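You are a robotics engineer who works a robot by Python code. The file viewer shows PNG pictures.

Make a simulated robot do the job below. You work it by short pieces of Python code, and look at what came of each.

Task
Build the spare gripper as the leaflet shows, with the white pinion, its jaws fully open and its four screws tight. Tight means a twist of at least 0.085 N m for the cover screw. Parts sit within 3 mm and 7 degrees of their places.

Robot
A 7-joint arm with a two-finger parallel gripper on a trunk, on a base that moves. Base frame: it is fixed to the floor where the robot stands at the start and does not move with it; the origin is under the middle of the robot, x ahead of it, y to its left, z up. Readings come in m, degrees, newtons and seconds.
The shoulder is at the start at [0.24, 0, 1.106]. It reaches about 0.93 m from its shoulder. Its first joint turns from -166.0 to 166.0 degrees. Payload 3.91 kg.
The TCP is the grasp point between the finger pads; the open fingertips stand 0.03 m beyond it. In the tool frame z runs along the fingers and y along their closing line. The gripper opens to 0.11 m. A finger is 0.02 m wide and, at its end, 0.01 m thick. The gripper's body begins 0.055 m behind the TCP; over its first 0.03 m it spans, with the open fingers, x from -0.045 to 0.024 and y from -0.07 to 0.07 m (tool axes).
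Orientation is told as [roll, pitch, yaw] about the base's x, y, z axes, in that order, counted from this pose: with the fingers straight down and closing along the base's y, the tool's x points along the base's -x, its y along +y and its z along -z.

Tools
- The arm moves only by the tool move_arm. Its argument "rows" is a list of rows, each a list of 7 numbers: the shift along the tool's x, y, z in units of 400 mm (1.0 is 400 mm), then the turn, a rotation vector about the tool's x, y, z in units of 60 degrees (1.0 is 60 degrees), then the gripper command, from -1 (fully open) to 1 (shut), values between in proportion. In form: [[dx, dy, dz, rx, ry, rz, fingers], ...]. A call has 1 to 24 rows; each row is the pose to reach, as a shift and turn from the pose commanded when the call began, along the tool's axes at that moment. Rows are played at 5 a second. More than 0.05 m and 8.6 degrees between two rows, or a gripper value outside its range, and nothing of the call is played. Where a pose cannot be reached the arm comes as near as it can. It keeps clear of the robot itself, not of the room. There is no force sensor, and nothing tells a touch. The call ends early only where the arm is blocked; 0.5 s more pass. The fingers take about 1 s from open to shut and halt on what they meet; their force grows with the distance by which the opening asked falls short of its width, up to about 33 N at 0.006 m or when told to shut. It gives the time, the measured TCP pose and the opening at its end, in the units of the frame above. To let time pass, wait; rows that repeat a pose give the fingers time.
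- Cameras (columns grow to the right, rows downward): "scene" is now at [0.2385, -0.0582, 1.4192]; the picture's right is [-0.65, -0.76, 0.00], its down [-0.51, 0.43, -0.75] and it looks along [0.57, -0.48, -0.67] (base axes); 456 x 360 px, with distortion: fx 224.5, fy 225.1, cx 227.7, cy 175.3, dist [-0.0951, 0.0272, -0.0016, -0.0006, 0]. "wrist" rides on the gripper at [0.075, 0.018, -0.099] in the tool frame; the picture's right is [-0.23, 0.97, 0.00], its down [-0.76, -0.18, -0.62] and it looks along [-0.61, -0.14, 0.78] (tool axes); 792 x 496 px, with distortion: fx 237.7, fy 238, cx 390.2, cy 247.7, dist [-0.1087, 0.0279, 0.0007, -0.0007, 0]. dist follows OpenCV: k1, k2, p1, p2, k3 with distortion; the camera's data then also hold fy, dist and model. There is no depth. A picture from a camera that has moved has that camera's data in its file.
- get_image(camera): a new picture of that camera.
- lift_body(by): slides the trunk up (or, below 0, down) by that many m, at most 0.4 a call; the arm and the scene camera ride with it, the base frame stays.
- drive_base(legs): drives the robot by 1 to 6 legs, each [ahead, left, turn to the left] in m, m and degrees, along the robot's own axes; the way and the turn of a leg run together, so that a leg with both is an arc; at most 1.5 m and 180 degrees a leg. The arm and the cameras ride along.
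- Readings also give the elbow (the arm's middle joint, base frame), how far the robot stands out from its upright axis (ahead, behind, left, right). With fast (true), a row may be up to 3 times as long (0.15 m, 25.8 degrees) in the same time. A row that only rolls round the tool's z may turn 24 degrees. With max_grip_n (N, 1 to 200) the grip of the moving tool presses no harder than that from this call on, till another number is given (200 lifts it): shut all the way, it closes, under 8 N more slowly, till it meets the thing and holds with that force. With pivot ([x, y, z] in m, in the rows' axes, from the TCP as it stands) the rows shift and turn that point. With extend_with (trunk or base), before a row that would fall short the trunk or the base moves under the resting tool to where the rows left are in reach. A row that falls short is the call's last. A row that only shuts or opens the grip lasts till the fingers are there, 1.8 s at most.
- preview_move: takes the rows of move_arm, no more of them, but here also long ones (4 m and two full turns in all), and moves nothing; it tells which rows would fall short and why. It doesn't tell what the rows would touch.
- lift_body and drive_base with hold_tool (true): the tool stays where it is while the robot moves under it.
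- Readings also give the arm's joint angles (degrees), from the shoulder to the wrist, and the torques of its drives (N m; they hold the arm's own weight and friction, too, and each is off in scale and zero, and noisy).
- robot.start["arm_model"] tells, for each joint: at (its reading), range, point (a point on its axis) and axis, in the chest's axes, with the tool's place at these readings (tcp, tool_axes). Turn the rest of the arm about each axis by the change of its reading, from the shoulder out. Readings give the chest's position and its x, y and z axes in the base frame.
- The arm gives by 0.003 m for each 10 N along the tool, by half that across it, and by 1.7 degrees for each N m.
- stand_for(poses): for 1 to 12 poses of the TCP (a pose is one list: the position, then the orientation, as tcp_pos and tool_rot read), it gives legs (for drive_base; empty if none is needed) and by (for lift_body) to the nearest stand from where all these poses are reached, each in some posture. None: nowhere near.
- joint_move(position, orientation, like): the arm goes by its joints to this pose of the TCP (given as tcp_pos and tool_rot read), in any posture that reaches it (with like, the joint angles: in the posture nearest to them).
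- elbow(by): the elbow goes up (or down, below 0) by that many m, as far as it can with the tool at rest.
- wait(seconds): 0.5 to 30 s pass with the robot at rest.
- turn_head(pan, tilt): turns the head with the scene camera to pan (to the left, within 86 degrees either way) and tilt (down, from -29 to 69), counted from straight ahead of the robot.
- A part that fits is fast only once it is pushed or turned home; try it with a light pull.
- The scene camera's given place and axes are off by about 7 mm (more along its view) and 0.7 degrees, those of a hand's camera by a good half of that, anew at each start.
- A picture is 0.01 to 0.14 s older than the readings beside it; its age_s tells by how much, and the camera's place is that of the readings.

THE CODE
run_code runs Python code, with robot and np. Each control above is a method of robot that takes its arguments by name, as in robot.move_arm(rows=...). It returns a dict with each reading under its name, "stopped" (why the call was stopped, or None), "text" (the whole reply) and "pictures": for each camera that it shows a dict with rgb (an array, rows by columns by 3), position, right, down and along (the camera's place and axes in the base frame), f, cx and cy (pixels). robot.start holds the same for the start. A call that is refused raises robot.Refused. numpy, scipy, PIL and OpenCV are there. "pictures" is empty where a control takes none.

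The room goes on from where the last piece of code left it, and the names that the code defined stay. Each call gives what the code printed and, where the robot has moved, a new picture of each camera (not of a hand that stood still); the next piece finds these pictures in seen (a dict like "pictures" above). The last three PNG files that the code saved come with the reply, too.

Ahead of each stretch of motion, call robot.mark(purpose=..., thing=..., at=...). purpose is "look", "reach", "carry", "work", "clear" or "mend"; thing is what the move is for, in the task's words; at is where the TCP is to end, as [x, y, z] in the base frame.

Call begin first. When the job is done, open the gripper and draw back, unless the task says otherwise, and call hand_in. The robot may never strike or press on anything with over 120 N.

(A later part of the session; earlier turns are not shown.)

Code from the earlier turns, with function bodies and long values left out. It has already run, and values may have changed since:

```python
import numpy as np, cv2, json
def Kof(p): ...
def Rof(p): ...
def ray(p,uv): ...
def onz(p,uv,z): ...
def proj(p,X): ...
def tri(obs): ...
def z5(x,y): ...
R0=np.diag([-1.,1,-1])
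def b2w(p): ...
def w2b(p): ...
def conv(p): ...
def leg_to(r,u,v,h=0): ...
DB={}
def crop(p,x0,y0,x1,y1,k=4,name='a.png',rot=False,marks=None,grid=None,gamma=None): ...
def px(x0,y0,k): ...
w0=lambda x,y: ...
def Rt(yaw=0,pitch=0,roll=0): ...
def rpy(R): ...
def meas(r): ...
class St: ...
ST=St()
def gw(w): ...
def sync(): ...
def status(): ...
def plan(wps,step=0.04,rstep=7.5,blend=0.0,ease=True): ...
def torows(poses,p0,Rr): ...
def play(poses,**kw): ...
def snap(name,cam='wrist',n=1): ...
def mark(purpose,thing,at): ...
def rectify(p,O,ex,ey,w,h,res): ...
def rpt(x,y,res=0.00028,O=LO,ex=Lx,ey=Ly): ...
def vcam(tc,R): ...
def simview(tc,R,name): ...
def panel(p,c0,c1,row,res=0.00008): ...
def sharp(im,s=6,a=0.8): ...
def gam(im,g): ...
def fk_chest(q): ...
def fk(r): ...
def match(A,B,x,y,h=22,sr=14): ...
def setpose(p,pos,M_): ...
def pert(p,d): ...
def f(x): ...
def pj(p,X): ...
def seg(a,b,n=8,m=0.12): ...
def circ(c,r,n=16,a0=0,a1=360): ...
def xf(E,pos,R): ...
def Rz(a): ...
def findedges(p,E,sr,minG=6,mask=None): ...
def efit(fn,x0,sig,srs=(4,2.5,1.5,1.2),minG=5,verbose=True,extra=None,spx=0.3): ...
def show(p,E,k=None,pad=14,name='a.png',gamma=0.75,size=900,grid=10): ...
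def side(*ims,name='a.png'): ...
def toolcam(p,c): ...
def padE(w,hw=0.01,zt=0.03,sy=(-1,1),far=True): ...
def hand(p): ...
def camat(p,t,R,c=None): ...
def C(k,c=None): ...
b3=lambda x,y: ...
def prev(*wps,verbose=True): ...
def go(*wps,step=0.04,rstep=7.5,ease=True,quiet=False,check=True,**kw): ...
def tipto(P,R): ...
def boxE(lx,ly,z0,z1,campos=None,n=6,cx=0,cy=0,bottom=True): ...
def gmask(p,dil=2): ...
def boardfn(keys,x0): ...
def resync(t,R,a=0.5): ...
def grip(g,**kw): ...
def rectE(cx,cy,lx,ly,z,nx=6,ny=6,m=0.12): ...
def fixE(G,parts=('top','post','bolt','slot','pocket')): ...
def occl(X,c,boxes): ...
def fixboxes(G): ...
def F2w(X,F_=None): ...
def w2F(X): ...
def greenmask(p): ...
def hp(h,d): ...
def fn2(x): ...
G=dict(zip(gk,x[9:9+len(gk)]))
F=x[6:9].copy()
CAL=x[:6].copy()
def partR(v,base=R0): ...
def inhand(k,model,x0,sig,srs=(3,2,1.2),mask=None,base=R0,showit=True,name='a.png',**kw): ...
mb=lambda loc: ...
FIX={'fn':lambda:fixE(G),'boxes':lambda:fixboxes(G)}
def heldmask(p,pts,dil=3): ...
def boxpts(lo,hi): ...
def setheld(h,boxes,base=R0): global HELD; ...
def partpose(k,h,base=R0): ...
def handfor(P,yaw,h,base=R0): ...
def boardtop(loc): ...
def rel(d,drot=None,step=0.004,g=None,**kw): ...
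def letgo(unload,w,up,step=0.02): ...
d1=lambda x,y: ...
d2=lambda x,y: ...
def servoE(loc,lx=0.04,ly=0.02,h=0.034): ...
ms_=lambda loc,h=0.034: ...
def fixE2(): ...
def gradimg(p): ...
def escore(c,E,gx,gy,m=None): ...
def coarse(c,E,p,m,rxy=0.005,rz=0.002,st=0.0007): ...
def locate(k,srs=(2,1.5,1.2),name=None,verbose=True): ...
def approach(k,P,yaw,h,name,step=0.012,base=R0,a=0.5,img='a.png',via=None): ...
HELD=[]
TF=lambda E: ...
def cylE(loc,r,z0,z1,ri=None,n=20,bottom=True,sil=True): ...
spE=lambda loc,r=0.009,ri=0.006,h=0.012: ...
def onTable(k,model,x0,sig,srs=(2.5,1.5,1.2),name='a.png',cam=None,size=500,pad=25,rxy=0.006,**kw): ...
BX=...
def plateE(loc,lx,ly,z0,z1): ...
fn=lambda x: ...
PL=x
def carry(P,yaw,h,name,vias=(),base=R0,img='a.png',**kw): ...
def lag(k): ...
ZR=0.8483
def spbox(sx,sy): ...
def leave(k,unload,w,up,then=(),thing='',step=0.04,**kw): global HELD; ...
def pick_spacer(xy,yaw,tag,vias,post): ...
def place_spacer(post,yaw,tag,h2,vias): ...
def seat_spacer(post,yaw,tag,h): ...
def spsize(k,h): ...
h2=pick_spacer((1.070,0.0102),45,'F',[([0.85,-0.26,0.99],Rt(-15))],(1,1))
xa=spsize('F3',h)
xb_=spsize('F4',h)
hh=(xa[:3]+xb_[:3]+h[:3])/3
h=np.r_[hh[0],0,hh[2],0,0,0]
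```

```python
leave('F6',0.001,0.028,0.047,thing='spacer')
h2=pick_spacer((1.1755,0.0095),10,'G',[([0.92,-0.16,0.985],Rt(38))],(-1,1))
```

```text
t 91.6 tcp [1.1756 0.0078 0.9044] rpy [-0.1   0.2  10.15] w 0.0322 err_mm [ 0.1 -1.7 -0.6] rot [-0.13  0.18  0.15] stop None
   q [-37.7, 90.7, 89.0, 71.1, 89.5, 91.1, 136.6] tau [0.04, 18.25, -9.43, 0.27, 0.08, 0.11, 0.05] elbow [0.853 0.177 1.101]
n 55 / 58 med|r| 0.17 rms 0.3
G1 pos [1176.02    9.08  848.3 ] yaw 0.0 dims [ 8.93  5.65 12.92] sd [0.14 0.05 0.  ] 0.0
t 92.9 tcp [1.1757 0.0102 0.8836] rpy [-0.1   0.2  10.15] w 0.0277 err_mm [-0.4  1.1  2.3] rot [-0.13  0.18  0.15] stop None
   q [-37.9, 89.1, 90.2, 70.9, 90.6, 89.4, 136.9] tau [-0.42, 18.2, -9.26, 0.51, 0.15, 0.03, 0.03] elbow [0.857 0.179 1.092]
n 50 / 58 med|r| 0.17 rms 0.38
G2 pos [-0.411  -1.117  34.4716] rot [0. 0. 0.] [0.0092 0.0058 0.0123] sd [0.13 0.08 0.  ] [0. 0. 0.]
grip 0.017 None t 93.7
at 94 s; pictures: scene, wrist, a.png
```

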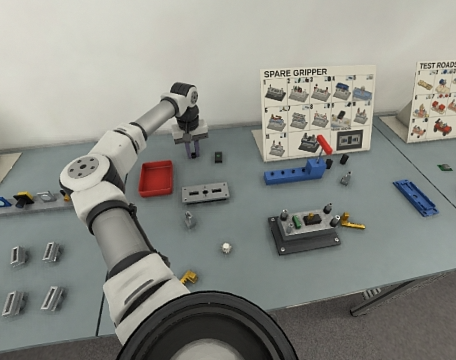

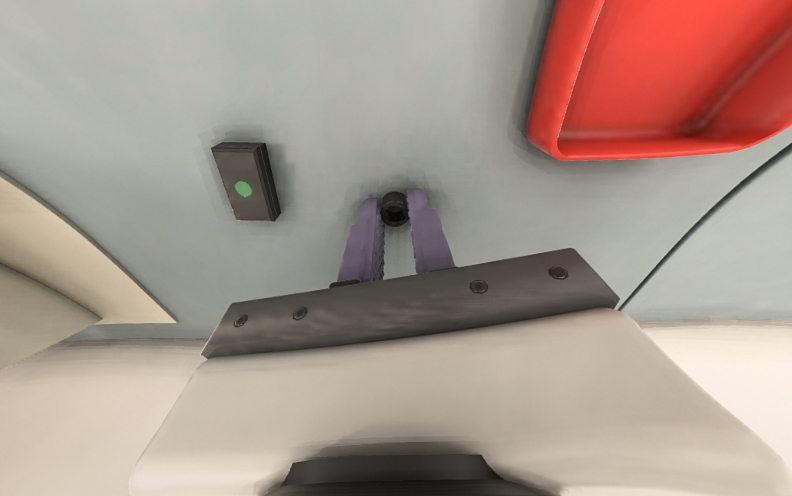

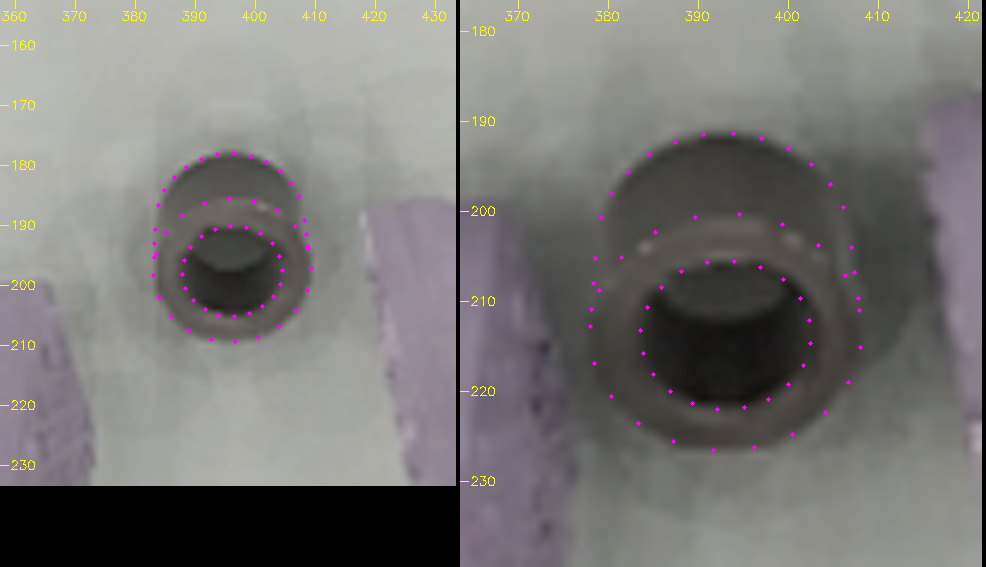

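```python
h,h4=place_spacer((-1,1),-45,'G',h2,[([1.05,-0.07,0.975],Rt(0)),([0.83,-0.195,0.987],Rt(-42))])
xa=spsize('G3',h);xb_=spsize('G4',h)
hh=(xa[:3]+xb_[:3]+h[:3])/3
assert np.abs(hh-h[:3]).max()<0.0012
h=np.r_[hh[0],0,hh[2],0,0,0];seat_spacer((-1,1),-45,'G',h)
```

```text
G4 hand(F) [-21.72  62.82 975.47] rpy(F) [ -0.33  -0.02 -44.93] vis-read [-1.   2.4 -2.3] [-0.03 -0.06 -0.08] vis-cmd [-1.5  2.5 -0. ] n 102 rms 0.28
  part(F) mm [-21.56  62.38 941.  ] rpy [ -0.33  -0.02 -44.93]
n 29 / 58 med|r| 0.14 rms 0.36
G4 pos [-0.4331 -0.0861 34.4557] rot [ 0.23 -0.34  0.  ] [0.0092 0.0058 0.0124] sd [0.13 0.13 0.19] [0.68 0.6  0.  ]
G3 pos [-0.1455 -0.1331 34.1971] rot [0. 0. 0.] [0.0091 0.0057 0.0126] sd [0.33 0.1  0.61] [0. 0. 0.]
G4 pos [ 0.0673 -0.0452 33.8008] rot [0. 0. 0.] [0.0091 0.0057 0.0126] sd [0.35 0.12 0.68] [0. 0. 0.]
G5 hand(F) [-19.59  59.81 961.62] rpy(F) [ -0.03  -0.42 -44.84] vis-read [-0.8  1.6 -1.7] [-0.02  0.04  0.03] vis-cmd [ 0.5 -0.3 -0.5] n 105 rms 0.28
   tau [-0.74, 10.29, -7.97, -0.48, 0.29, -0.08, 0.0] w 0.017
  part(F) mm [-19.31  59.51 927.47] rpy [ -0.03  -0.42 -44.84]
G6 hand(F) [-19.43  59.78 934.52] rpy(F) [  0.12   0.18 -45.38] vis-read [-0.6  1.6 -1.1] [-0.05  0.12 -0.02] vis-cmd [ 0.7 -0.3  0.7] n 95 rms 0.39
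   tau [-0.42, 10.15, -7.27, 0.38, 0.12, -0.01, -0.03] w 0.017
  part(F) mm [-19.34  59.79 900.36] rpy [  0.12   0.18 -45.38]
at 99 s; pictures: scene, wrist, a.png
```

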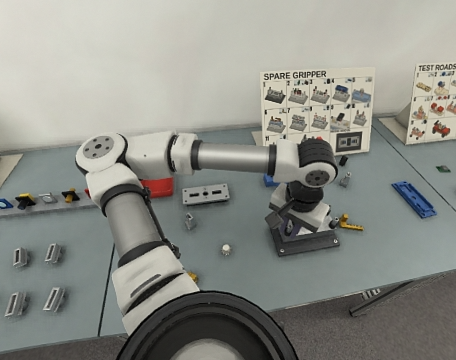

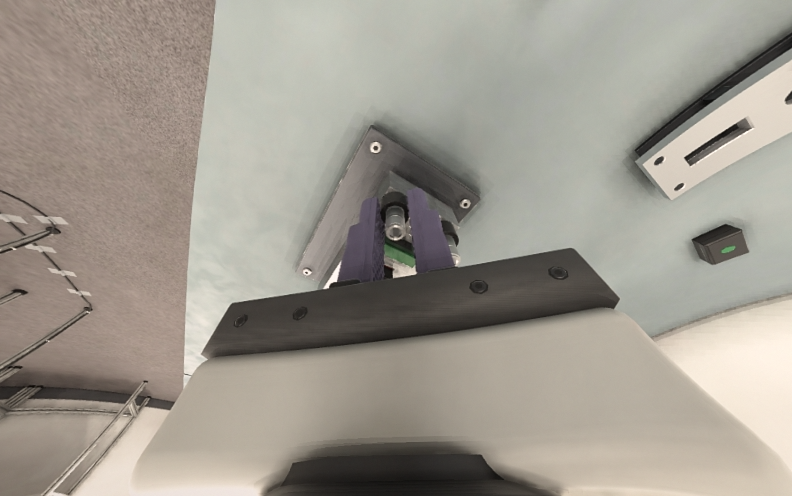

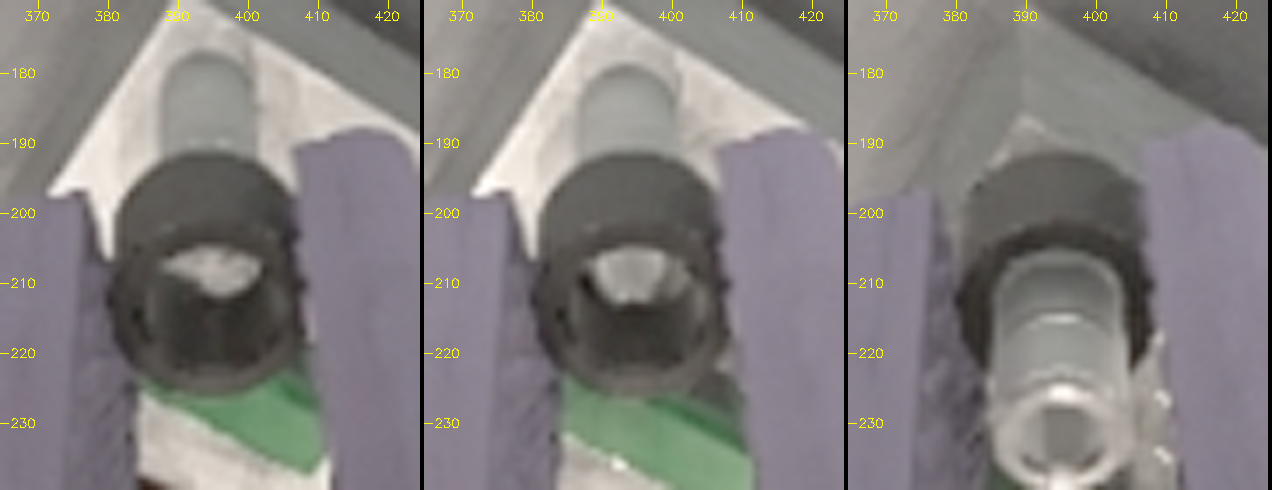

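```python
leave('G6',0.0005,0.028,0.05,thing='spacer');status()
side(crop(DB['C1'],170,0,320,135,6,None,grid=10,gamma=0.7),crop(DB['B2'],55,210,190,305,6,None,grid=10,gamma=0.7))
for uv in((235,110),(284,108),(233,8)): print(onz(C('C1'),uv,ZR+0.004))
```

```text
t 101.8 tcp [ 0.8073 -0.2129  0.9863] rpy [  0.1    0.1  -44.85] w 0.0281 err_mm [-0.6 -1.2  2. ] rot [ 0.14  0.   -0.42] stop None
   q [-31.2, 96.3, 76.6, 135.6, 75.9, 94.8, 119.0] tau [0.03, 10.74, -7.96, -1.03, 0.14, 0.06, 0.08] elbow [0.871 0.14  1.152]
[ 0.9459 -0.6894  0.8523]
[ 0.9429 -0.6494  0.8523]
[ 0.8854 -0.6737  0.8523]
at 102 s; pictures: scene, wrist, a.png
```

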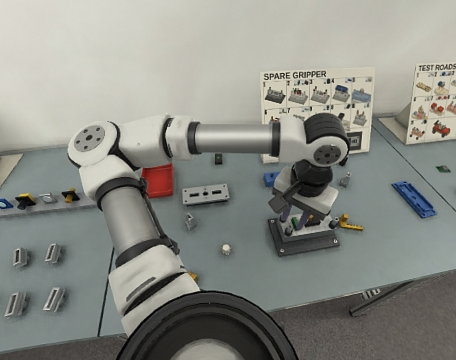

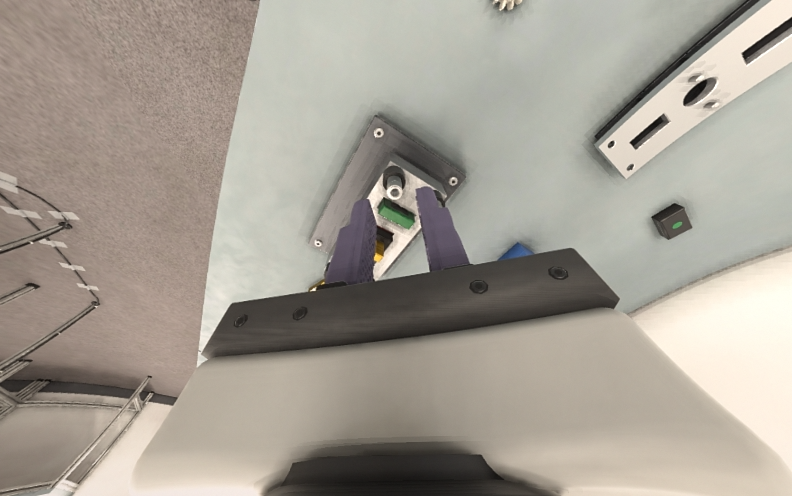

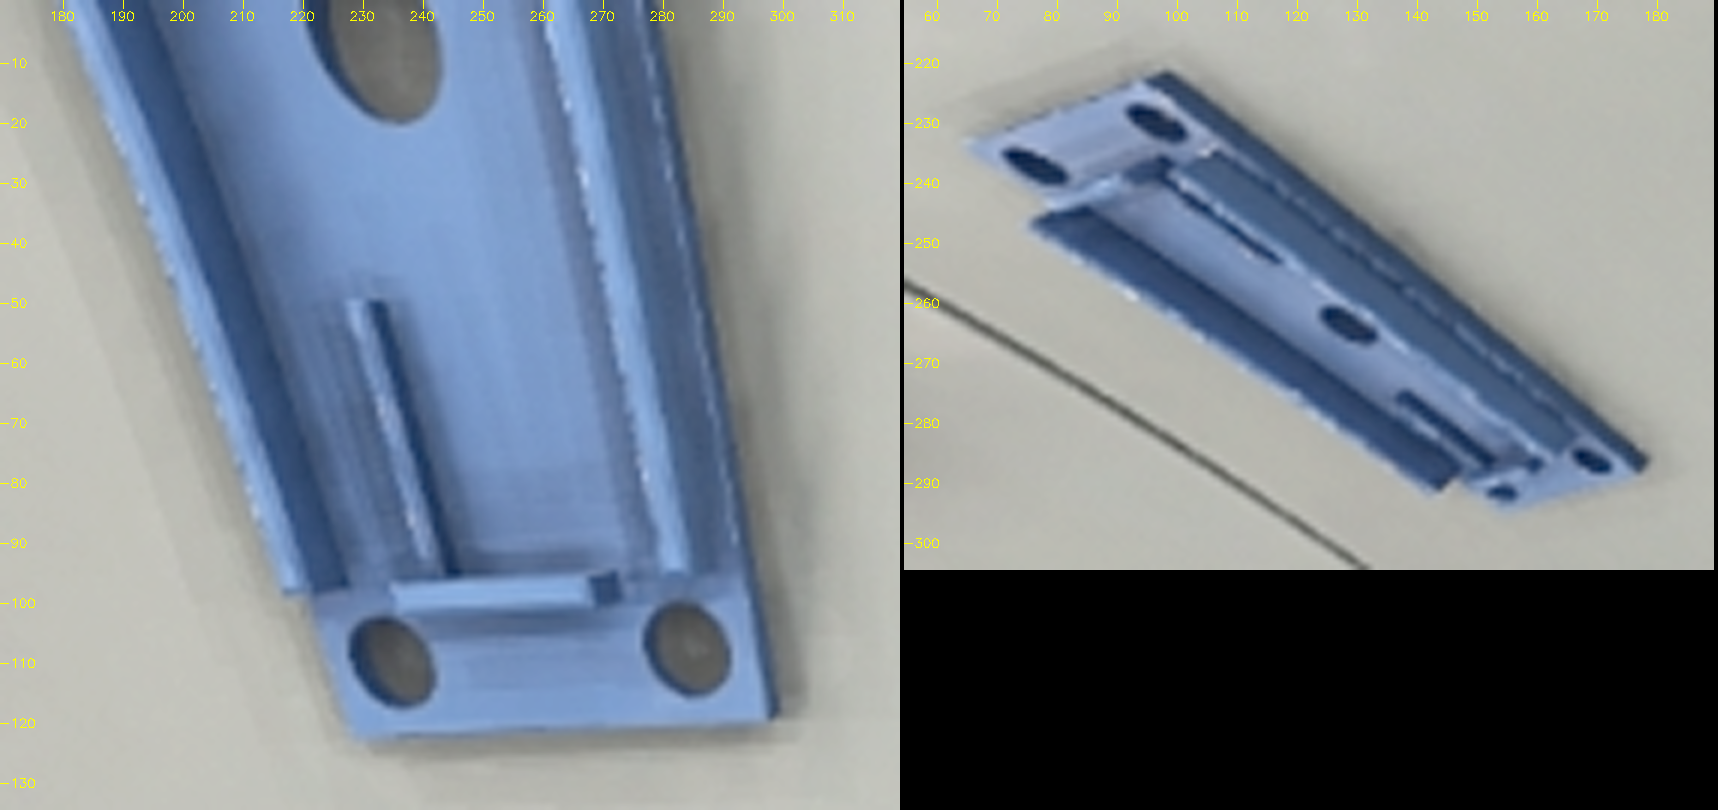

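```python
Rg=Rt(4.3);t=tipto([0.8854,-0.6737,0.885],Rg);mark('reach','blue guide plate',t-[0,0,0.031])
go(([0.82,-0.36,0.99],Rt(-30)),(t+[-0.01,0.03,0.035],Rg,gw(0.066)),(t,));p=snap('H1')
def topview(c,O,yaw,w,h,res=0.0002):
    """orthographic picture of the plane through O: x(yaw) up, y left"""
    ex=Rz(yaw)@[0,-1,0];ey=Rz(yaw)@[-1,0,0]
    im=rectify(c,np.array(O)-ex*w/2-ey*h/2,ex,ey,w,h,res);im=gam(im,0.75)
    for v in np.arange(-np.floor(w/2/0.01),np.floor(w/2/0.01)+1):
        X=int(round((w/2-v*0.01)/res));cv2.line(im,(X,0),(X,8),(255,255,0),1);cv2.putText(im,str(int(v*10)),(X-10,20),0,0.4,(255,255,0),1)
    for v in np.arange(-np.floor(h/2/0.01),np.floor(h/2/0.01)+1):
        Y=int(round((h/2-v*0.01)/res));cv2.line(im,(0,Y),(8,Y),(255,255,0),1);cv2.putText(im,str(int(v*10)),(10,Y+4),0,0.4,(255,255,0),1)
    return im
side(topview(C('H1'),[0.8854,-0.6737,ZR+0.004],4.3,0.08,0.16,0.00016),topview(C('H1'),[0.8854,-0.6737,ZR+0.012],4.3,0.08,0.16,0.00016))
```

```text
PREVIEW would fall short: row 13 (row 13: the arm is stretched; short by 0.028 m and 0.0 degrees; no clear posture reaches the last pose from here; it does with the base 0.0 m ahead and -0.1 to the left; it does with the tool turned by [-29.0, 9.0, 0.0] degrees about the base axes; with extend_with the robot looks for a place from which the rows are in reach)
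Traceback (most recent call last):
  File "code57", line 3, in <module>
    go(([0.82,-0.36,0.99],Rt(-30)),(t+[-0.01,0.03,0.035],Rg,gw(0.066)),(t,));p=snap('H1')
    ~~^^^^^^^^^^^^^^^^^^^^^^^^^^^^^^^^^^^^^^^^^^^^^^^^^^^^^^^^^^^^^^^^^^^^^^
  File "code22", line 22, in go
    if check and not prev(*wps,verbose=False): raise RuntimeError('out of reach')
                                               ^^^^^^^^^^^^^^^^^^^^^^^^^^^^^^^^^^
RuntimeError: out of reach
at 102 s; pictures: scene, wrist
```

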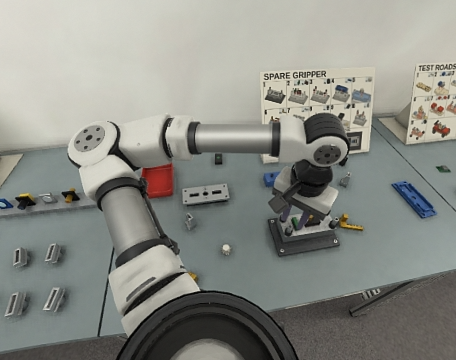

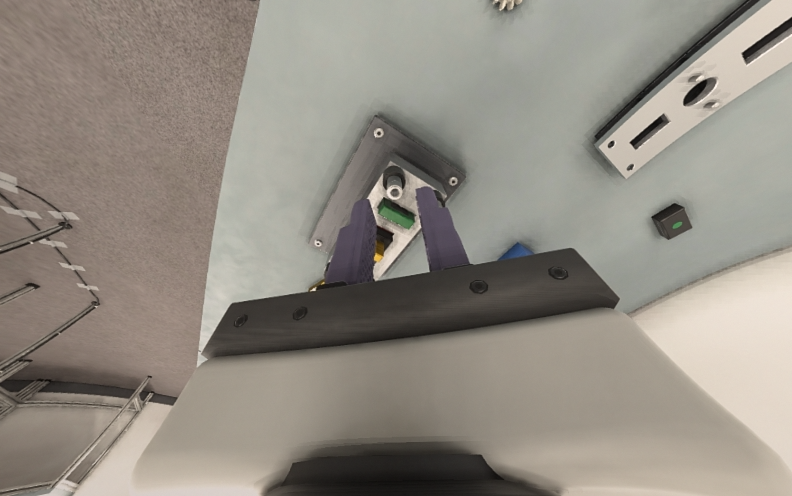

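```python
mark('reach','blue guide plate',[0.8854,-0.6737,0.884])
leg=leg_to(ST.r,0.245,-0.18);leg[2]=0.0;print(leg)
r=robot.drive_base(legs=[leg]);ST.r=r;print(r['stopped'],w2b(r['robot x, y, heading'][:2]+[0]),r['robot x, y, heading']);sync();status()
snap('H0');resync(*hand(DB['H0']),a=0.5)
Rg=Rt(4.3);t=tipto([0.8854,-0.6737,0.885],Rg)
go((t+[-0.02,0.04,0.04],Rg,gw(0.066)),(t,));p=snap('H1')
def topview(c,O,yaw,w,h,res=0.0002,g=0.75):
    """orthographic picture of the plane through O: x(yaw) up, y left"""
    ex=Rz(yaw)@[0,-1,0];ey=Rz(yaw)@[-1,0,0]
    im=rectify(c,np.array(O)-ex*w/2-ey*h/2,ex,ey,w,h,res);im=gam(im,g)
    for v in np.arange(-np.floor(w/2/0.01),np.floor(w/2/0.01)+1):
        X=int(round((w/2-v*0.01)/res));cv2.line(im,(X,0),(X,8),(255,255,0),1);cv2.putText(im,str(int(v*10)),(X-10,20),0,0.4,(255,255,0),1)
    for v in np.arange(-np.floor(h/2/0.01),np.floor(h/2/0.01)+1):
        Y=int(round((h/2-v*0.01)/res));cv2.line(im,(0,Y),(8,Y),(255,255,0),1);cv2.putText(im,str(int(v*10)),(10,Y+4),0,0.4,(255,255,0),1)
    return im
side(topview(C('H1'),[0.8854,-0.6737,ZR+0.004],4.3,0.08,0.16,0.00016),topview(C('H1'),[0.8854,-0.6737,ZR+0.012],4.3,0.08,0.16,0.00016))
```

```text
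[-0.06526253080618867, -0.164304838122984, 0.0]
None [ 0.2429 -0.1767  0.    ] [0.1597, -0.2544, -21.6]
t 103.9 tcp [ 0.7418 -0.3757  0.9864] rpy [  0.2    0.1  -44.75] w 0.0281 err_mm [0. 0. 0.] rot [0. 0. 0.] stop None
   q [-31.2, 96.3, 76.6, 135.5, 75.9, 94.8, 119.0] tau [-0.15, 10.38, -7.99, -0.82, 0.17, 0.04, 0.0] elbow [ 0.804 -0.02   1.153]
t 106.5 tcp [ 0.8847 -0.672   0.916 ] rpy [-0.2   0.2   4.45] w 0.0662 err_mm [-0.7  1.7  1. ] rot [-0.21  0.18  0.15] stop None
   q [17.0, 94.2, 93.8, 67.6, 84.5, 88.1, 91.3] tau [0.14, 18.02, -9.04, -0.14, 0.09, 0.05, 0.06] elbow [ 0.813 -0.318  1.128]
at 106 s; pictures: scene, wrist, a.png
```

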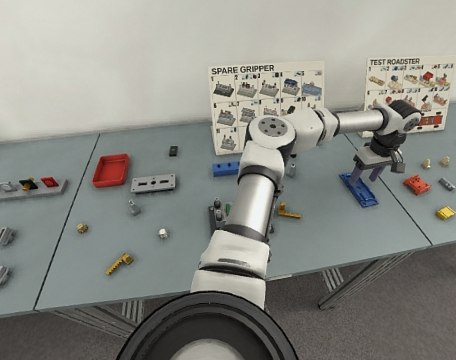

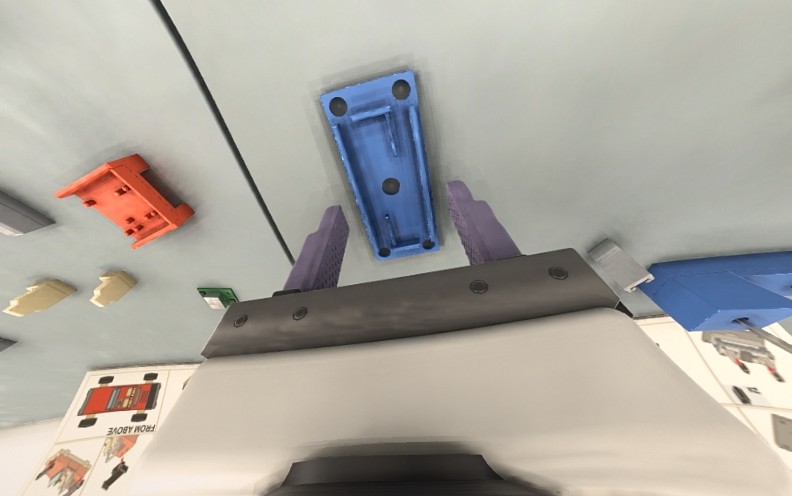

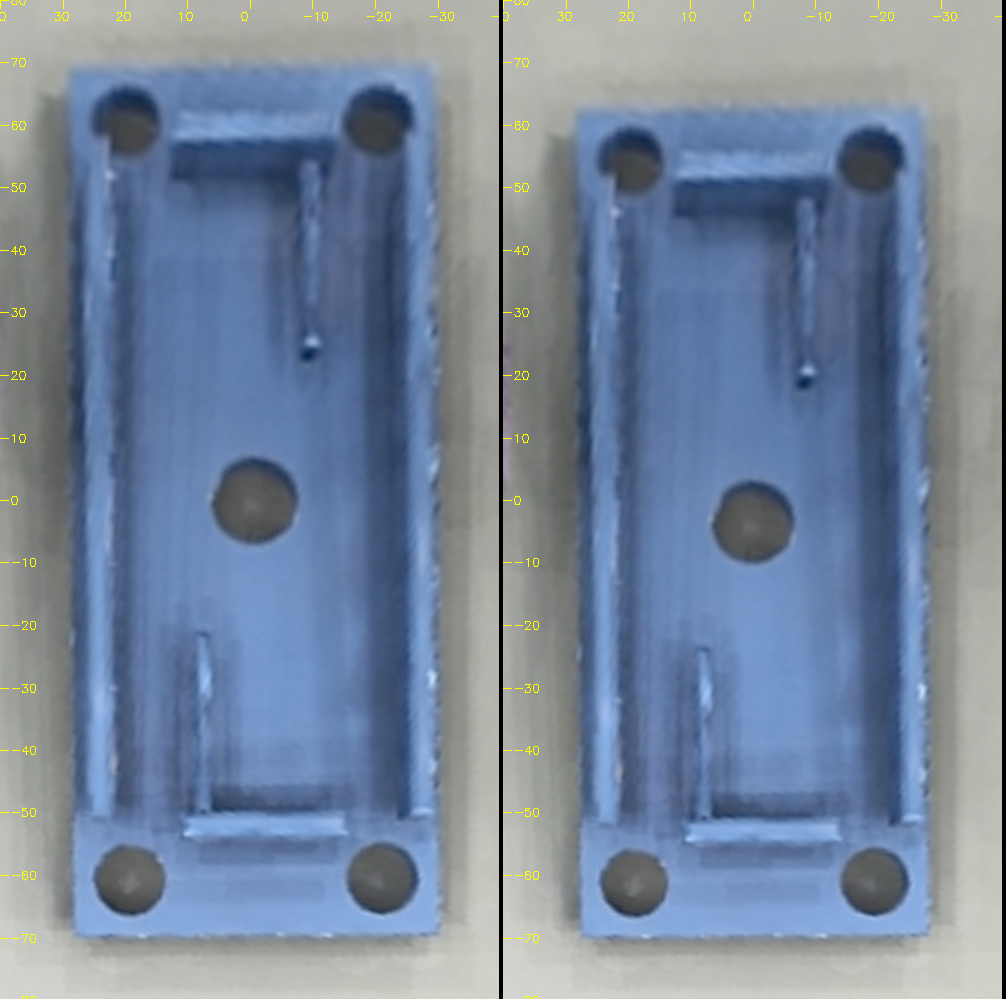

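```python
BL=dict(t=0.004,lx=0.138,ly=0.058,rh=0.0058,rc=0.0068,wi=0.022,wo=0.025,wl=0.0515,wh=0.012,si=0.0515,so=0.0545,sw=0.012,sh=0.012)
def blueE(B,parts=('base','holes','walls','stops')):
    E=[]
    if 'base' in parts: E+=[seg([s_*B['lx']/2,-B['ly']/2,B['t']],[s_*B['lx']/2,B['ly']/2,B['t']],12) for s_ in(1,-1)]+[seg([a*0.054,s_*B['ly']/2,B['t']],[a*B['lx']/2,s_*B['ly']/2,B['t']],5) for s_ in(1,-1) for a in(1,-1)]
    if 'holes' in parts: E+=[circ([a*0.06,b*0.02,B['t']],B['rh'],16) for a in(1,-1) for b in(1,-1)]+[circ([0,0,B['t']],B['rc'],16)]
    if 'walls' in parts: E+=[rectE(0,s_*(B['wi']+B['wo'])/2,2*B['wl'],B['wo']-B['wi'],B['wh'],16,1,0.05) for s_ in(1,-1)]
    if 'stops' in parts: E+=[rectE(s_*(B['si']+B['so'])/2,0,B['so']-B['si'],2*B['sw'],B['sh'],1,8,0.1) for s_ in(1,-1)]
    return np.vstack(E)
def blueB(B): return [([-B['wl'],min(s_*B['wi'],s_*B['wo']),B['t']],[B['wl'],max(s_*B['wi'],s_*B['wo']),B['wh']-.0003]) for s_ in(1,-1)]+[([min(s_*B['si'],s_*B['so']),-B['sw'],B['t']],[max(s_*B['si'],s_*B['so']),B['sw'],B['sh']-.0003]) for s_ in(1,-1)]
bk=list(BL)
xb,_=onTable('H1',lambda loc:blueE(BL,('base','holes')),[0.8854,-0.6737,ZR,4.3],[.004,.004,.003,2],name=None)
xc,_=onTable('C4',lambda loc:blueE(BL,('base','holes')),[0.8854,-0.6737,ZR,4.3],[.004,.004,.003,2],name=None)
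xd,_=onTable('B2',lambda loc:blueE(BL,('base','holes')),[0.8854,-0.6737,ZR,4.3],[.004,.004,.003,2],name=None)
ks=['H1','C4','B2'];P0=[xb,xc,xd];cs=[C(k) for k in ks]
vs=[~occl(blueE(BL)[:,:3],Rz(-x_[3])@(c['position']-x_[:3]),blueB(BL)) for c,x_ in zip(cs,P0)]
fn=lambda x:[(c,xf(blueE(dict(zip(bk,x[12:])))[v],x[4*i:4*i+3],Rz(x[4*i+3]))) for i,(c,v) in enumerate(zip(cs,vs))]
sg=np.r_[[.002,.002,.002,1]*3,0,[0.001]*(len(bk)-1)]
x,sd=efit(fn,np.r_[xb,xc,xd,list(BL.values())],sg,srs=(2,1.5,1.2),minG=4);print(x[:12].reshape(3,4));print({k:(round(float(v)*1e3,2),round(float(e)*1e3,2)) for k,v,e in zip(bk,x[12:],sd[12:])})
it=fn(x);side(show(*it[0],name=None,size=1000),show(*it[1],name=None,size=1000,pad=5));xblue=x.copy()
```

```text
n 123 / 124 med|r| 0.16 rms 0.29
H1 pos [ 884.88 -674.29  849.52] yaw 4.58 dims [] sd [0.04 0.04 0.1 ] 0.04
n 65 / 124 med|r| 0.15 rms 0.19
C4 pos [ 883.89 -673.25  848.35] yaw 4.7 dims [] sd [0.06 0.18 0.32] 0.09
n 116 / 124 med|r| 0.2 rms 0.29
B2 pos [ 883.62 -675.85  848.66] yaw 4.38 dims [] sd [0.15 0.63 0.35] 0.13
n 548 / 672 med|r| 0.15 rms 0.32
[[ 0.8847 -0.6743  0.85    4.559 ]
 [ 0.8838 -0.6727  0.8493  4.6356]
 [ 0.8832 -0.6747  0.8494  4.399 ]]
{'t': (4.0, 0.0), 'lx': (137.58, 0.11), 'ly': (57.72, 0.11), 'rh': (5.61, 0.03), 'rc': (6.85, 0.05), 'wi': (22.2, 0.04), 'wo': (25.87, 0.05), 'wl': (51.08, 0.12), 'wh': (13.14, 0.09), 'si': (50.56, 0.06), 'so': (54.07, 0.06), 'sw': (12.4, 0.17), 'sh': (12.8, 0.12)}
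at 106 s; pictures: a.png
```

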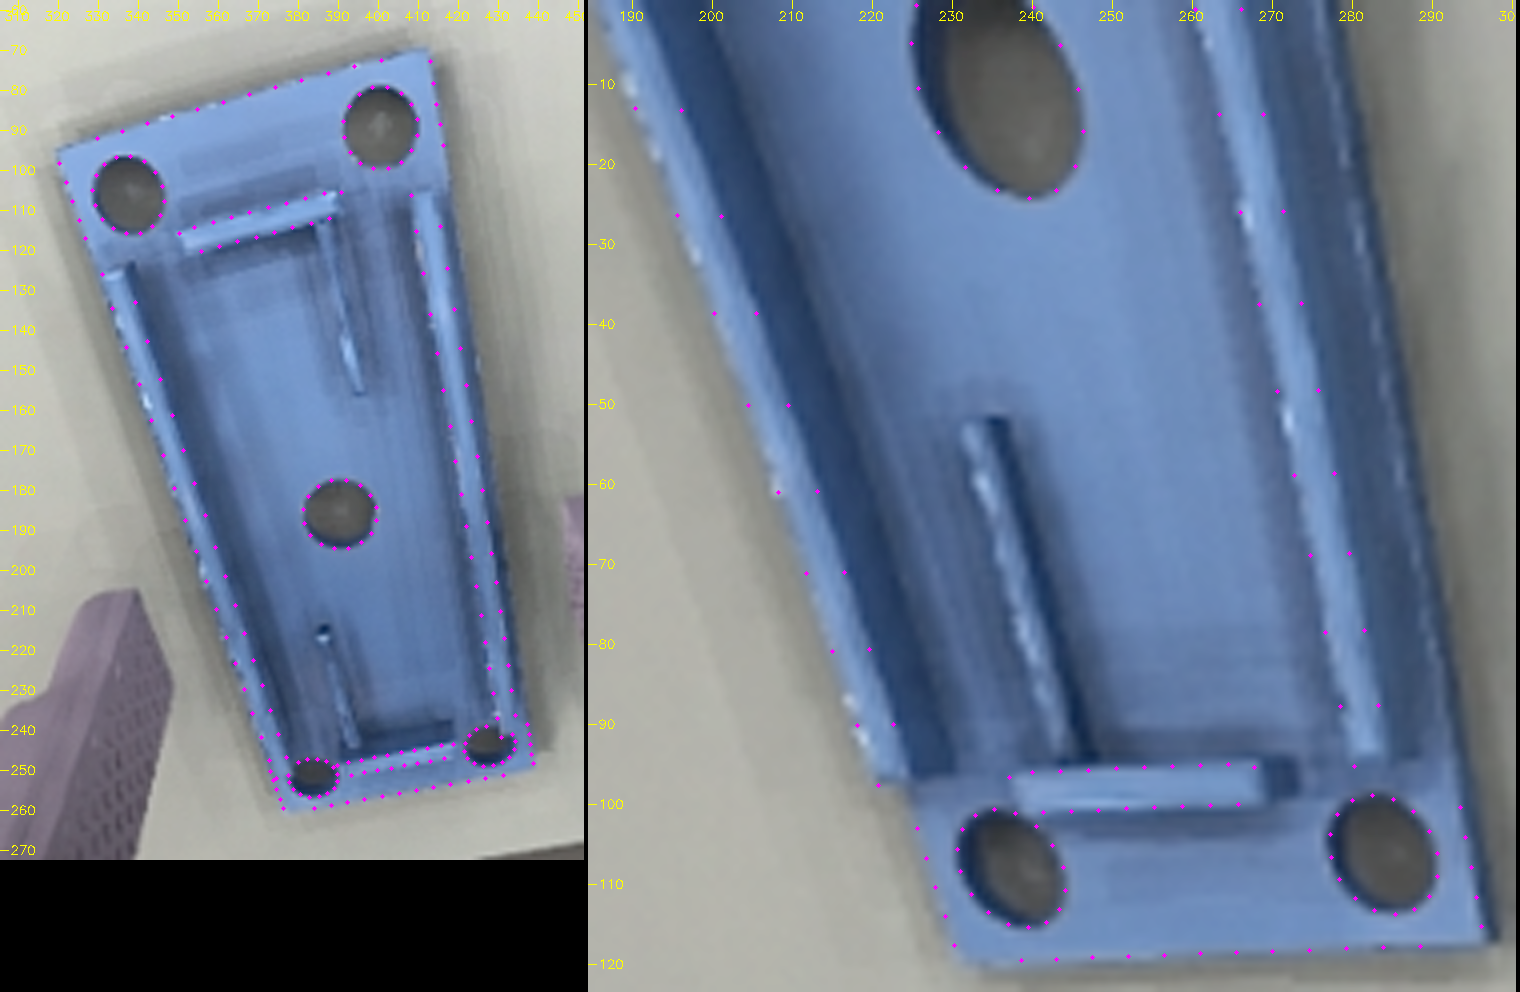

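```python
BL=dict(zip(bk,xblue[12:]));dz=0.001
for k in('t','wh','sh'): BL[k]+=dz     # base about 5 mm thick
resync(*hand(DB['H1']),a=0.3)
Rg=Rt(4.55);t=tipto([0.8847,-0.6743,0.856],Rg)
go((t,Rg,gw(0.062)),step=0.011);snap('H2')
def mblue(loc):
    E=blueE(BL);return E[~occl(E[:,:3],loc,blueB(BL))]
h2,i2=inhand('H2',mblue,[0,0,0.037,0,0,0],[.003,.003,.003,.5,.5,1],srs=(4,2,1.2),showit=False)
assert abs(h2[1])<0.003 and 0.0352<h2[2]<0.0395
grip(1);snap('H3')
mark('carry','blue guide plate',F2w([0,0,0.95]))
go((t+[-0.003,0.005,0.06],),step=0.025);snap('H4')
h4,i4=inhand('H4',mblue,np.r_[h2[0],0,h2[2],0,0,0],[.002,.002,.002,1,1,1],showit=False);side(i2,i4)
```

```text
t 107.5 tcp [ 0.8838 -0.6746  0.8862] rpy [-0.1   0.2   4.45] w 0.0619 err_mm [-0.9 -0.3  0.2] rot [-0.12  0.19 -0.1 ] stop None
   q [17.8, 91.9, 95.3, 66.7, 85.9, 85.9, 91.3] tau [-0.38, 18.41, -8.56, 0.02, 0.2, -0.05, -0.02] elbow [ 0.813 -0.323  1.115]
n 179 / 224 med|r| 0.16 rms 0.36
H2 pos [-0.6292  1.6136 36.4613] rot [ 0.17 -0.06  0.08] [] sd [0.04 0.04 0.08] [0.21 0.08 0.04]
grip 0.051 None t 108.8
t 110.0 tcp [ 0.8806 -0.6702  0.9459] rpy [-0.1   0.3   4.45] w 0.051 err_mm [-1.1 -0.9 -0.1] rot [-0.12  0.29 -0.1 ] stop None
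   q [16.7, 96.5, 92.3, 68.3, 82.8, 90.3, 90.7] tau [-0.5, 18.67, -8.95, -0.35, 0.11, 0.07, 0.09] elbow [ 0.816 -0.315  1.146]
n 170 / 224 med|r| 0.21 rms 0.39
H4 pos [-0.3345  0.0168 36.4089] rot [ 0.4   0.15 -0.29] [] sd [0.04 0.04 0.09] [0.22 0.09 0.04]
at 110 s; pictures: scene, wrist, a.png
```

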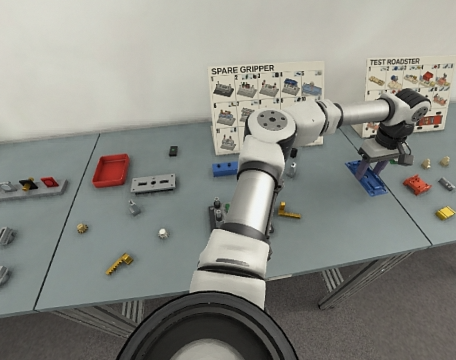

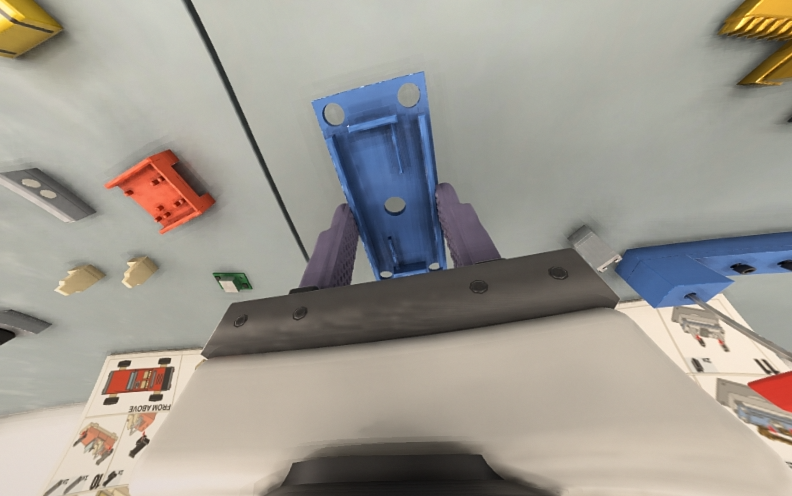

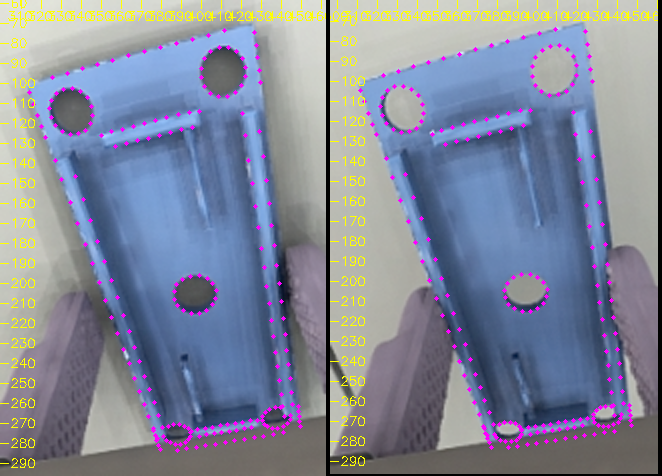

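```python
def plateS(loc,lx,ly,z0,z1,n=(12,18)):
    E=[]
    for s_ in(1,-1):
        z=z0 if s_*loc[0]>lx/2 else z1;E.append(seg([s_*lx/2,-ly/2,z],[s_*lx/2,ly/2,z],n[1],0.05))
        z=z0 if s_*loc[1]>ly/2 else z1;E.append(seg([-lx/2,s_*ly/2,z],[lx/2,s_*ly/2,z],n[0],0.06))
    return np.vstack(E)
ks=['B1','B2','B3','B5','C5','C8','C9','D6','E5','F5','G5'];vv={}
for k in ks:
    loc=w2F(DB[k]['cam']['position']);E=plateS(loc,*PL);vv[k]=(loc,~occl(E[:,:3],loc,fixboxes(G)+BX),gmask(DB[k],4)|heldmask(DB[k],[boxpts([-.022,-.012,.02],[.022,.012,.058])]))
fn=lambda x:[(DB[k]['cam'],TF(plateS(vv[k][0],*x)[vv[k][1]]),vv[k][2]) for k in ks]
x,sd=efit(fn,PL,[0.002]*4,srs=(2,1.5,1.2));print(x*1e3,sd*1e3);PL=x
FIX['fn']=lambda loc:np.vstack([fixE(G,('top','post','bolt')),fixE(G,('bolt',)),plateS(loc,*PL)])
def locate(k,srs=(2,1.5,1.2),name=None,verbose=True,rxy=0.005,holes=None):
    p=DB[k];c=C(k);h=hand(p);m=gmask(p)|heldmask(p,HELD);loc=w2F(c['position'])
    if holes is not None: m=m&~holes
    E=FIX['fn'](loc);E=TF(E[~occl(E[:,:3],loc,FIX['boxes']())])
    d0=-coarse(c,E,p,m,rxy);p['E']=E;p['m']=m
    fn=lambda d:[(camat(p,*hp(h,d)),E,m)]
    d,sd=efit(fn,np.r_[d0,0,0,0],[0.002]*3+[0.002]*3,srs,verbose=False)
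    t,R=hp(h,d);p['loc']=(t,R);p['cam']=camat(p,t,R)
    e,n,w=findedges(p['cam'],E,1.2,5,m);r_=((pj(p['cam'],E[:,:3])-e)*n).sum(1)[w>0]
    if verbose: print(k,'hand(F)',(w2F(t)*1e3).round(2),'rpy(F)',rpy(Rz(-F[2])@R).round(2),'vis-read',(d[:3]*1e3).round(1),np.degrees(d[3:]).round(2),'vis-cmd',((t-p['cmd'][0])*1e3).round(1),'n',len(r_),'rms',r_.std().round(2))
    if name:
        uv=pj(p['cam'],E[:,:3]).astype(int);ok=(uv[:,0]>0)&(uv[:,0]<792)&(uv[:,1]>0)&(uv[:,1]<496);ok[ok]=m[uv[ok,1],uv[ok,0]]==0
        show(p['cam'],E[ok],name=name,size=900)
    return t,R
hbl=np.r_[h4[:3],0.1,0.1,h4[5]];setheld(hbl,[([-.069,-.029,0],[.069,.029,.005]),([-.054,-.026,0],[.054,.026,.014])])
carry([0,0,G['zp']+0.018],90,hbl,'H5',vias=[([0.865,-0.56,0.99],Rt(25)),([0.832,-0.30,1.0],Rt(85))])
```

```text
n 354 / 456 med|r| 0.24 rms 0.4
[109.8374 167.8269 852.4044 854.7057] [0.0898 0.0858 0.5833 0.1644]
H5 hand(F) [ -0.48  -1.38 984.83] rpy(F) [ 0.   -0.09 90.22] vis-read [ 1.2  0.1 -1.5] [-0.02 -0.   -0.09] vis-cmd [-0.4 -1.  -2.6] n 100 rms 0.4
  part(F) mm [ -0.5   -0.99 948.43] rpy [ 0.1   0.01 89.92]
at 113 s; pictures: scene, wrist, a.png
```

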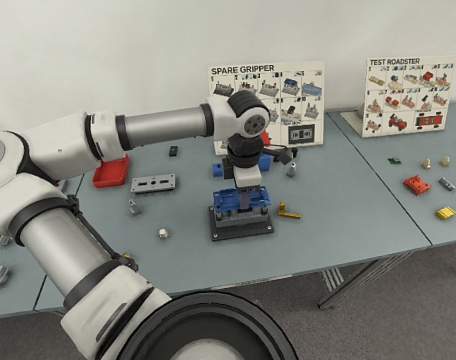

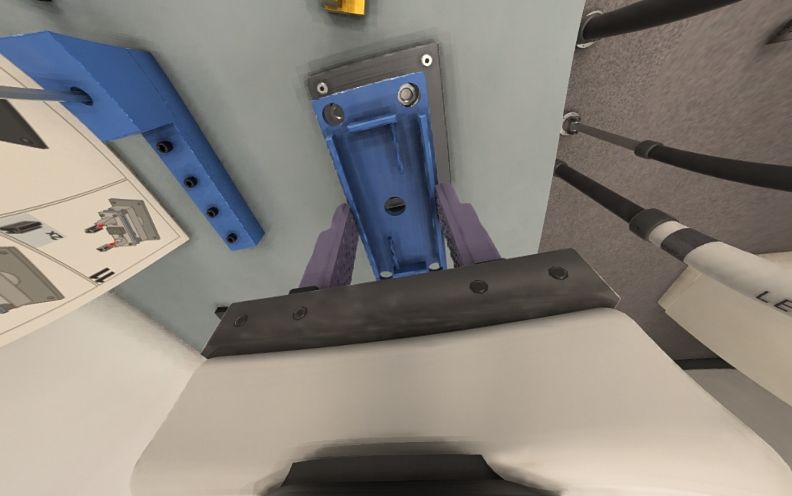

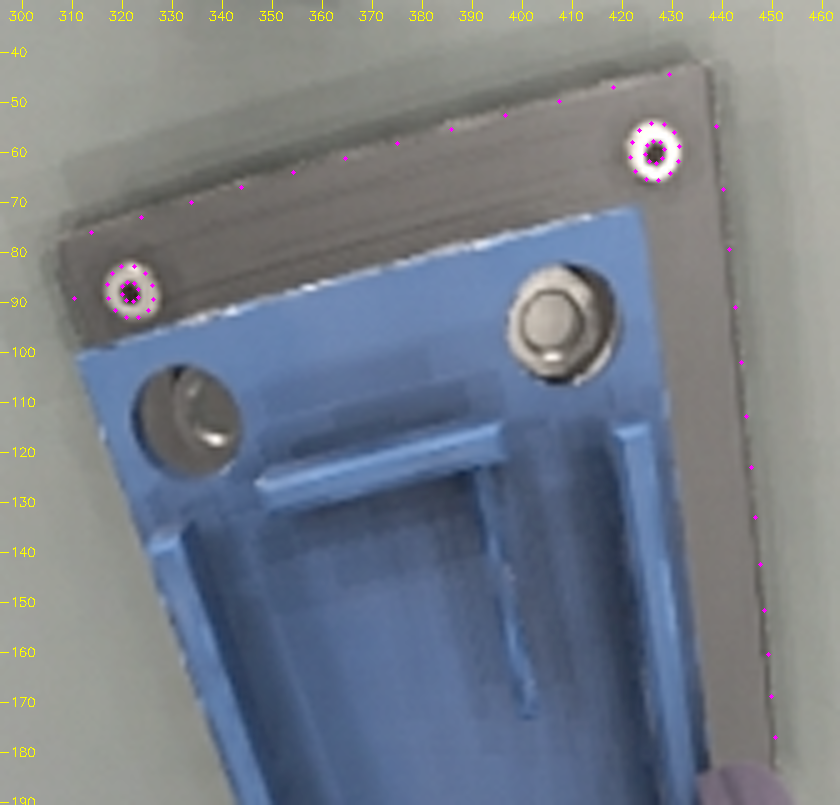

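```python
def holemask(h,cs,r,z0,z1,base=R0):
    tc=toolcam(DB['H5'],CAL);out=np.zeros((496,792),np.uint8)
    for c in cs:
        mm=np.ones((496,792),np.uint8)
        for z in(z0,z1):
            m=np.zeros((496,792),np.uint8);P=circ([c[0],c[1],z],r,24)[:,:3]@partR(h[3:6],base).T+h[:3]
            cv2.fillConvexPoly(m,pj(tc,P).round().astype(np.int32),1);mm&=m
        out|=mm
    return out
hm=holemask(hbl,[(-0.06,0.02),(-0.06,-0.02)],0.0047,0,0.005)
approach('H5',[0,0,G['zp']+0.002],90,hbl,'H6',step=0.006,img=None)
locate('H6',holes=hm);partpose('H6',hbl)
h6,_=inhand('H6',mblue,hbl,[.001,.001,.001,.5,.5,.5],showit=False,srs=(1.5,1.2))
c=DB['H6']['cam']
side(*[show(c,TF(np.vstack([circ([sx*0.02,-0.06,G['zp']],G['rp'],16),circ([sx*0.02,-0.06,G['zp']],G['rh'],12)])),name=None,size=600,pad=8) for sx in(1,-1)])
```

```text
H6 hand(F) [  0.33  -1.18 971.62] rpy(F) [ 0.02 -0.17 90.12] vis-read [ 1.6  0.7 -2.6] [-0.03 -0.   -0.08] vis-cmd [ 0.4 -0.8  0.2] n 98 rms 0.37
   tau [-0.22, 10.55, -8.33, -1.03, 0.24, -0.08, 0.02] w 0.051
  part(F) mm [  0.3   -0.74 935.22] rpy [ 0.12 -0.07 89.83]
H6 hand(F) [  0.54  -1.09 971.61] rpy(F) [ 0.11 -0.13 90.13] vis-read [ 1.8  0.8 -2.6] [-0.07  0.09 -0.07] vis-cmd [ 0.6 -0.7  0.2] n 112 rms 0.41
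  part(F) mm [  0.45  -0.68 935.2 ] rpy [ 0.21 -0.03 89.84]
n 165 / 224 med|r| 0.17 rms 0.34
H6 pos [-0.4078 -0.0099 36.4728] rot [-0.19  0.03 -0.3 ] [] sd [0.04 0.04 0.09] [0.22 0.09 0.04]
at 114 s; pictures: scene, wrist, a.png
```

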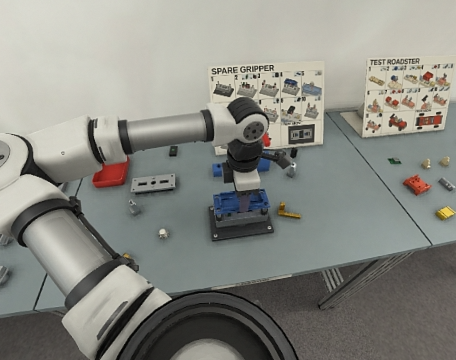

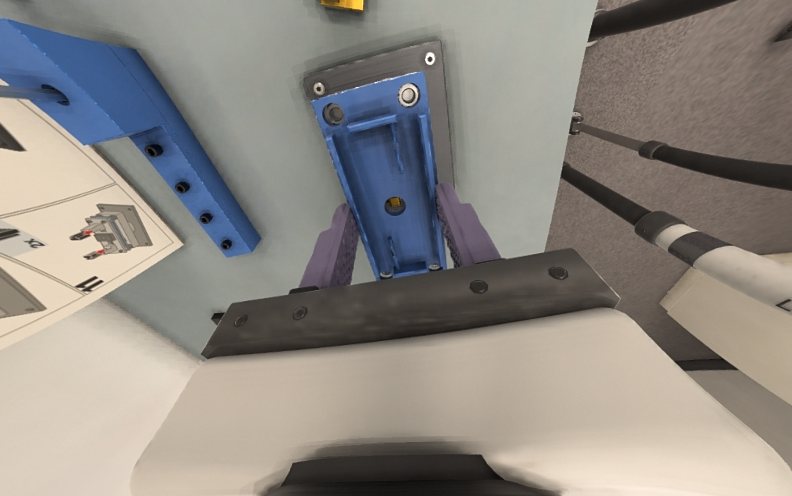

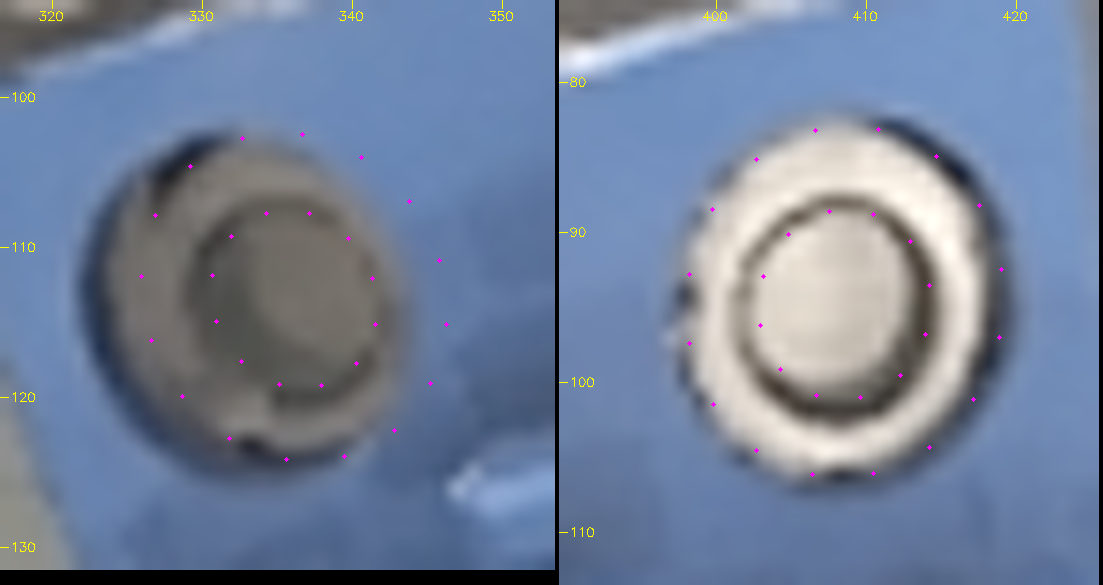

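```python
hbl=np.r_[-0.00037,0,0.03645,0.05,0.05,-0.3]
go((ST.p+Rz(F[2])@[-0.0003,0.00075,-0.001],Rz(0.15)@ST.R),(ST.p+Rz(F[2])@[-0.0003,0.00075,-0.007],),step=0.002,check=False)
snap('H7');locate('H7');P7,_=partpose('H7',hbl);h7,i7=inhand('H7',mblue,hbl,[.001,.001,.001,1,2,.5],showit=False,srs=(2,1.2))
if P7[2]<0.9298 and abs(h7[4])<0.6:
    rel([0,0,-(P7[2]-0.9136)-0.002],step=0.005);snap('H8');locate('H8');partpose('H8',hbl);h8,i8=inhand('H8',mblue,hbl,[.001,.001,.001,1,2,.5],showit=False,srs=(2,1.2));side(i7,i8)
```

```text
t 115.4 tcp [ 0.8279 -0.2721  0.9676] rpy [ 0.   -0.1  91.05] w 0.051 err_mm [-0.4 -0.9  3.2] rot [-0.    0.1   0.04] stop None
   q [-51.7, 103.7, 84.6, 130.6, 76.2, 85.3, 10.0] tau [-0.45, 10.55, -8.08, -0.87, 0.1, 0.12, -0.04] elbow [0.724 0.073 1.194]
H7 hand(F) [ -0.13  -0.35 964.9 ] rpy(F) [-0.11 -0.09 90.38] vis-read [ 1.6 -0.  -1.7] [-0.02  0.01 -0.11] vis-cmd [ 0.2 -0.7  0.5] n 101 rms 0.42
  part(F) mm [ -0.07   0.07 928.45] rpy [-0.05 -0.04 90.08]
n 166 / 224 med|r| 0.25 rms 0.39
H7 pos [-0.3515  0.03   36.4387] rot [ 0.07 -0.14 -0.35] [] sd [0.04 0.05 0.1 ] [0.29 0.11 0.04]
t 116.5 tcp [ 0.829  -0.2719  0.9531] rpy [-0.1   0.1  91.05] w 0.051 err_mm [ 0.6 -0.7  5.5] rot [-0.2  -0.    0.04] stop None
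   q [-51.5, 102.8, 86.5, 130.8, 77.9, 84.2, 9.9] tau [-0.3, 9.3, -5.98, -0.24, 0.15, -0.39, 0.07] elbow [0.729 0.073 1.188]
H8 hand(F) [  0.02  -0.3  952.49] rpy(F) [ 0.04  0.13 90.34] vis-read [ 1.3 -0.3 -0.7] [ 0.04 -0.   -0.11] vis-cmd [ 0.4 -0.7  4.9] n 109 rms 0.47
  part(F) mm [ -0.01  -0.02 916.04] rpy [ 0.09  0.18 90.04]
n 142 / 224 med|r| 0.19 rms 0.39
H8 pos [-0.5007 -0.0077 36.6969] rot [-0.07  0.02 -0.27] [] sd [0.04 0.05 0.11] [0.31 0.11 0.05]
at 117 s; pictures: scene, wrist, a.png
```

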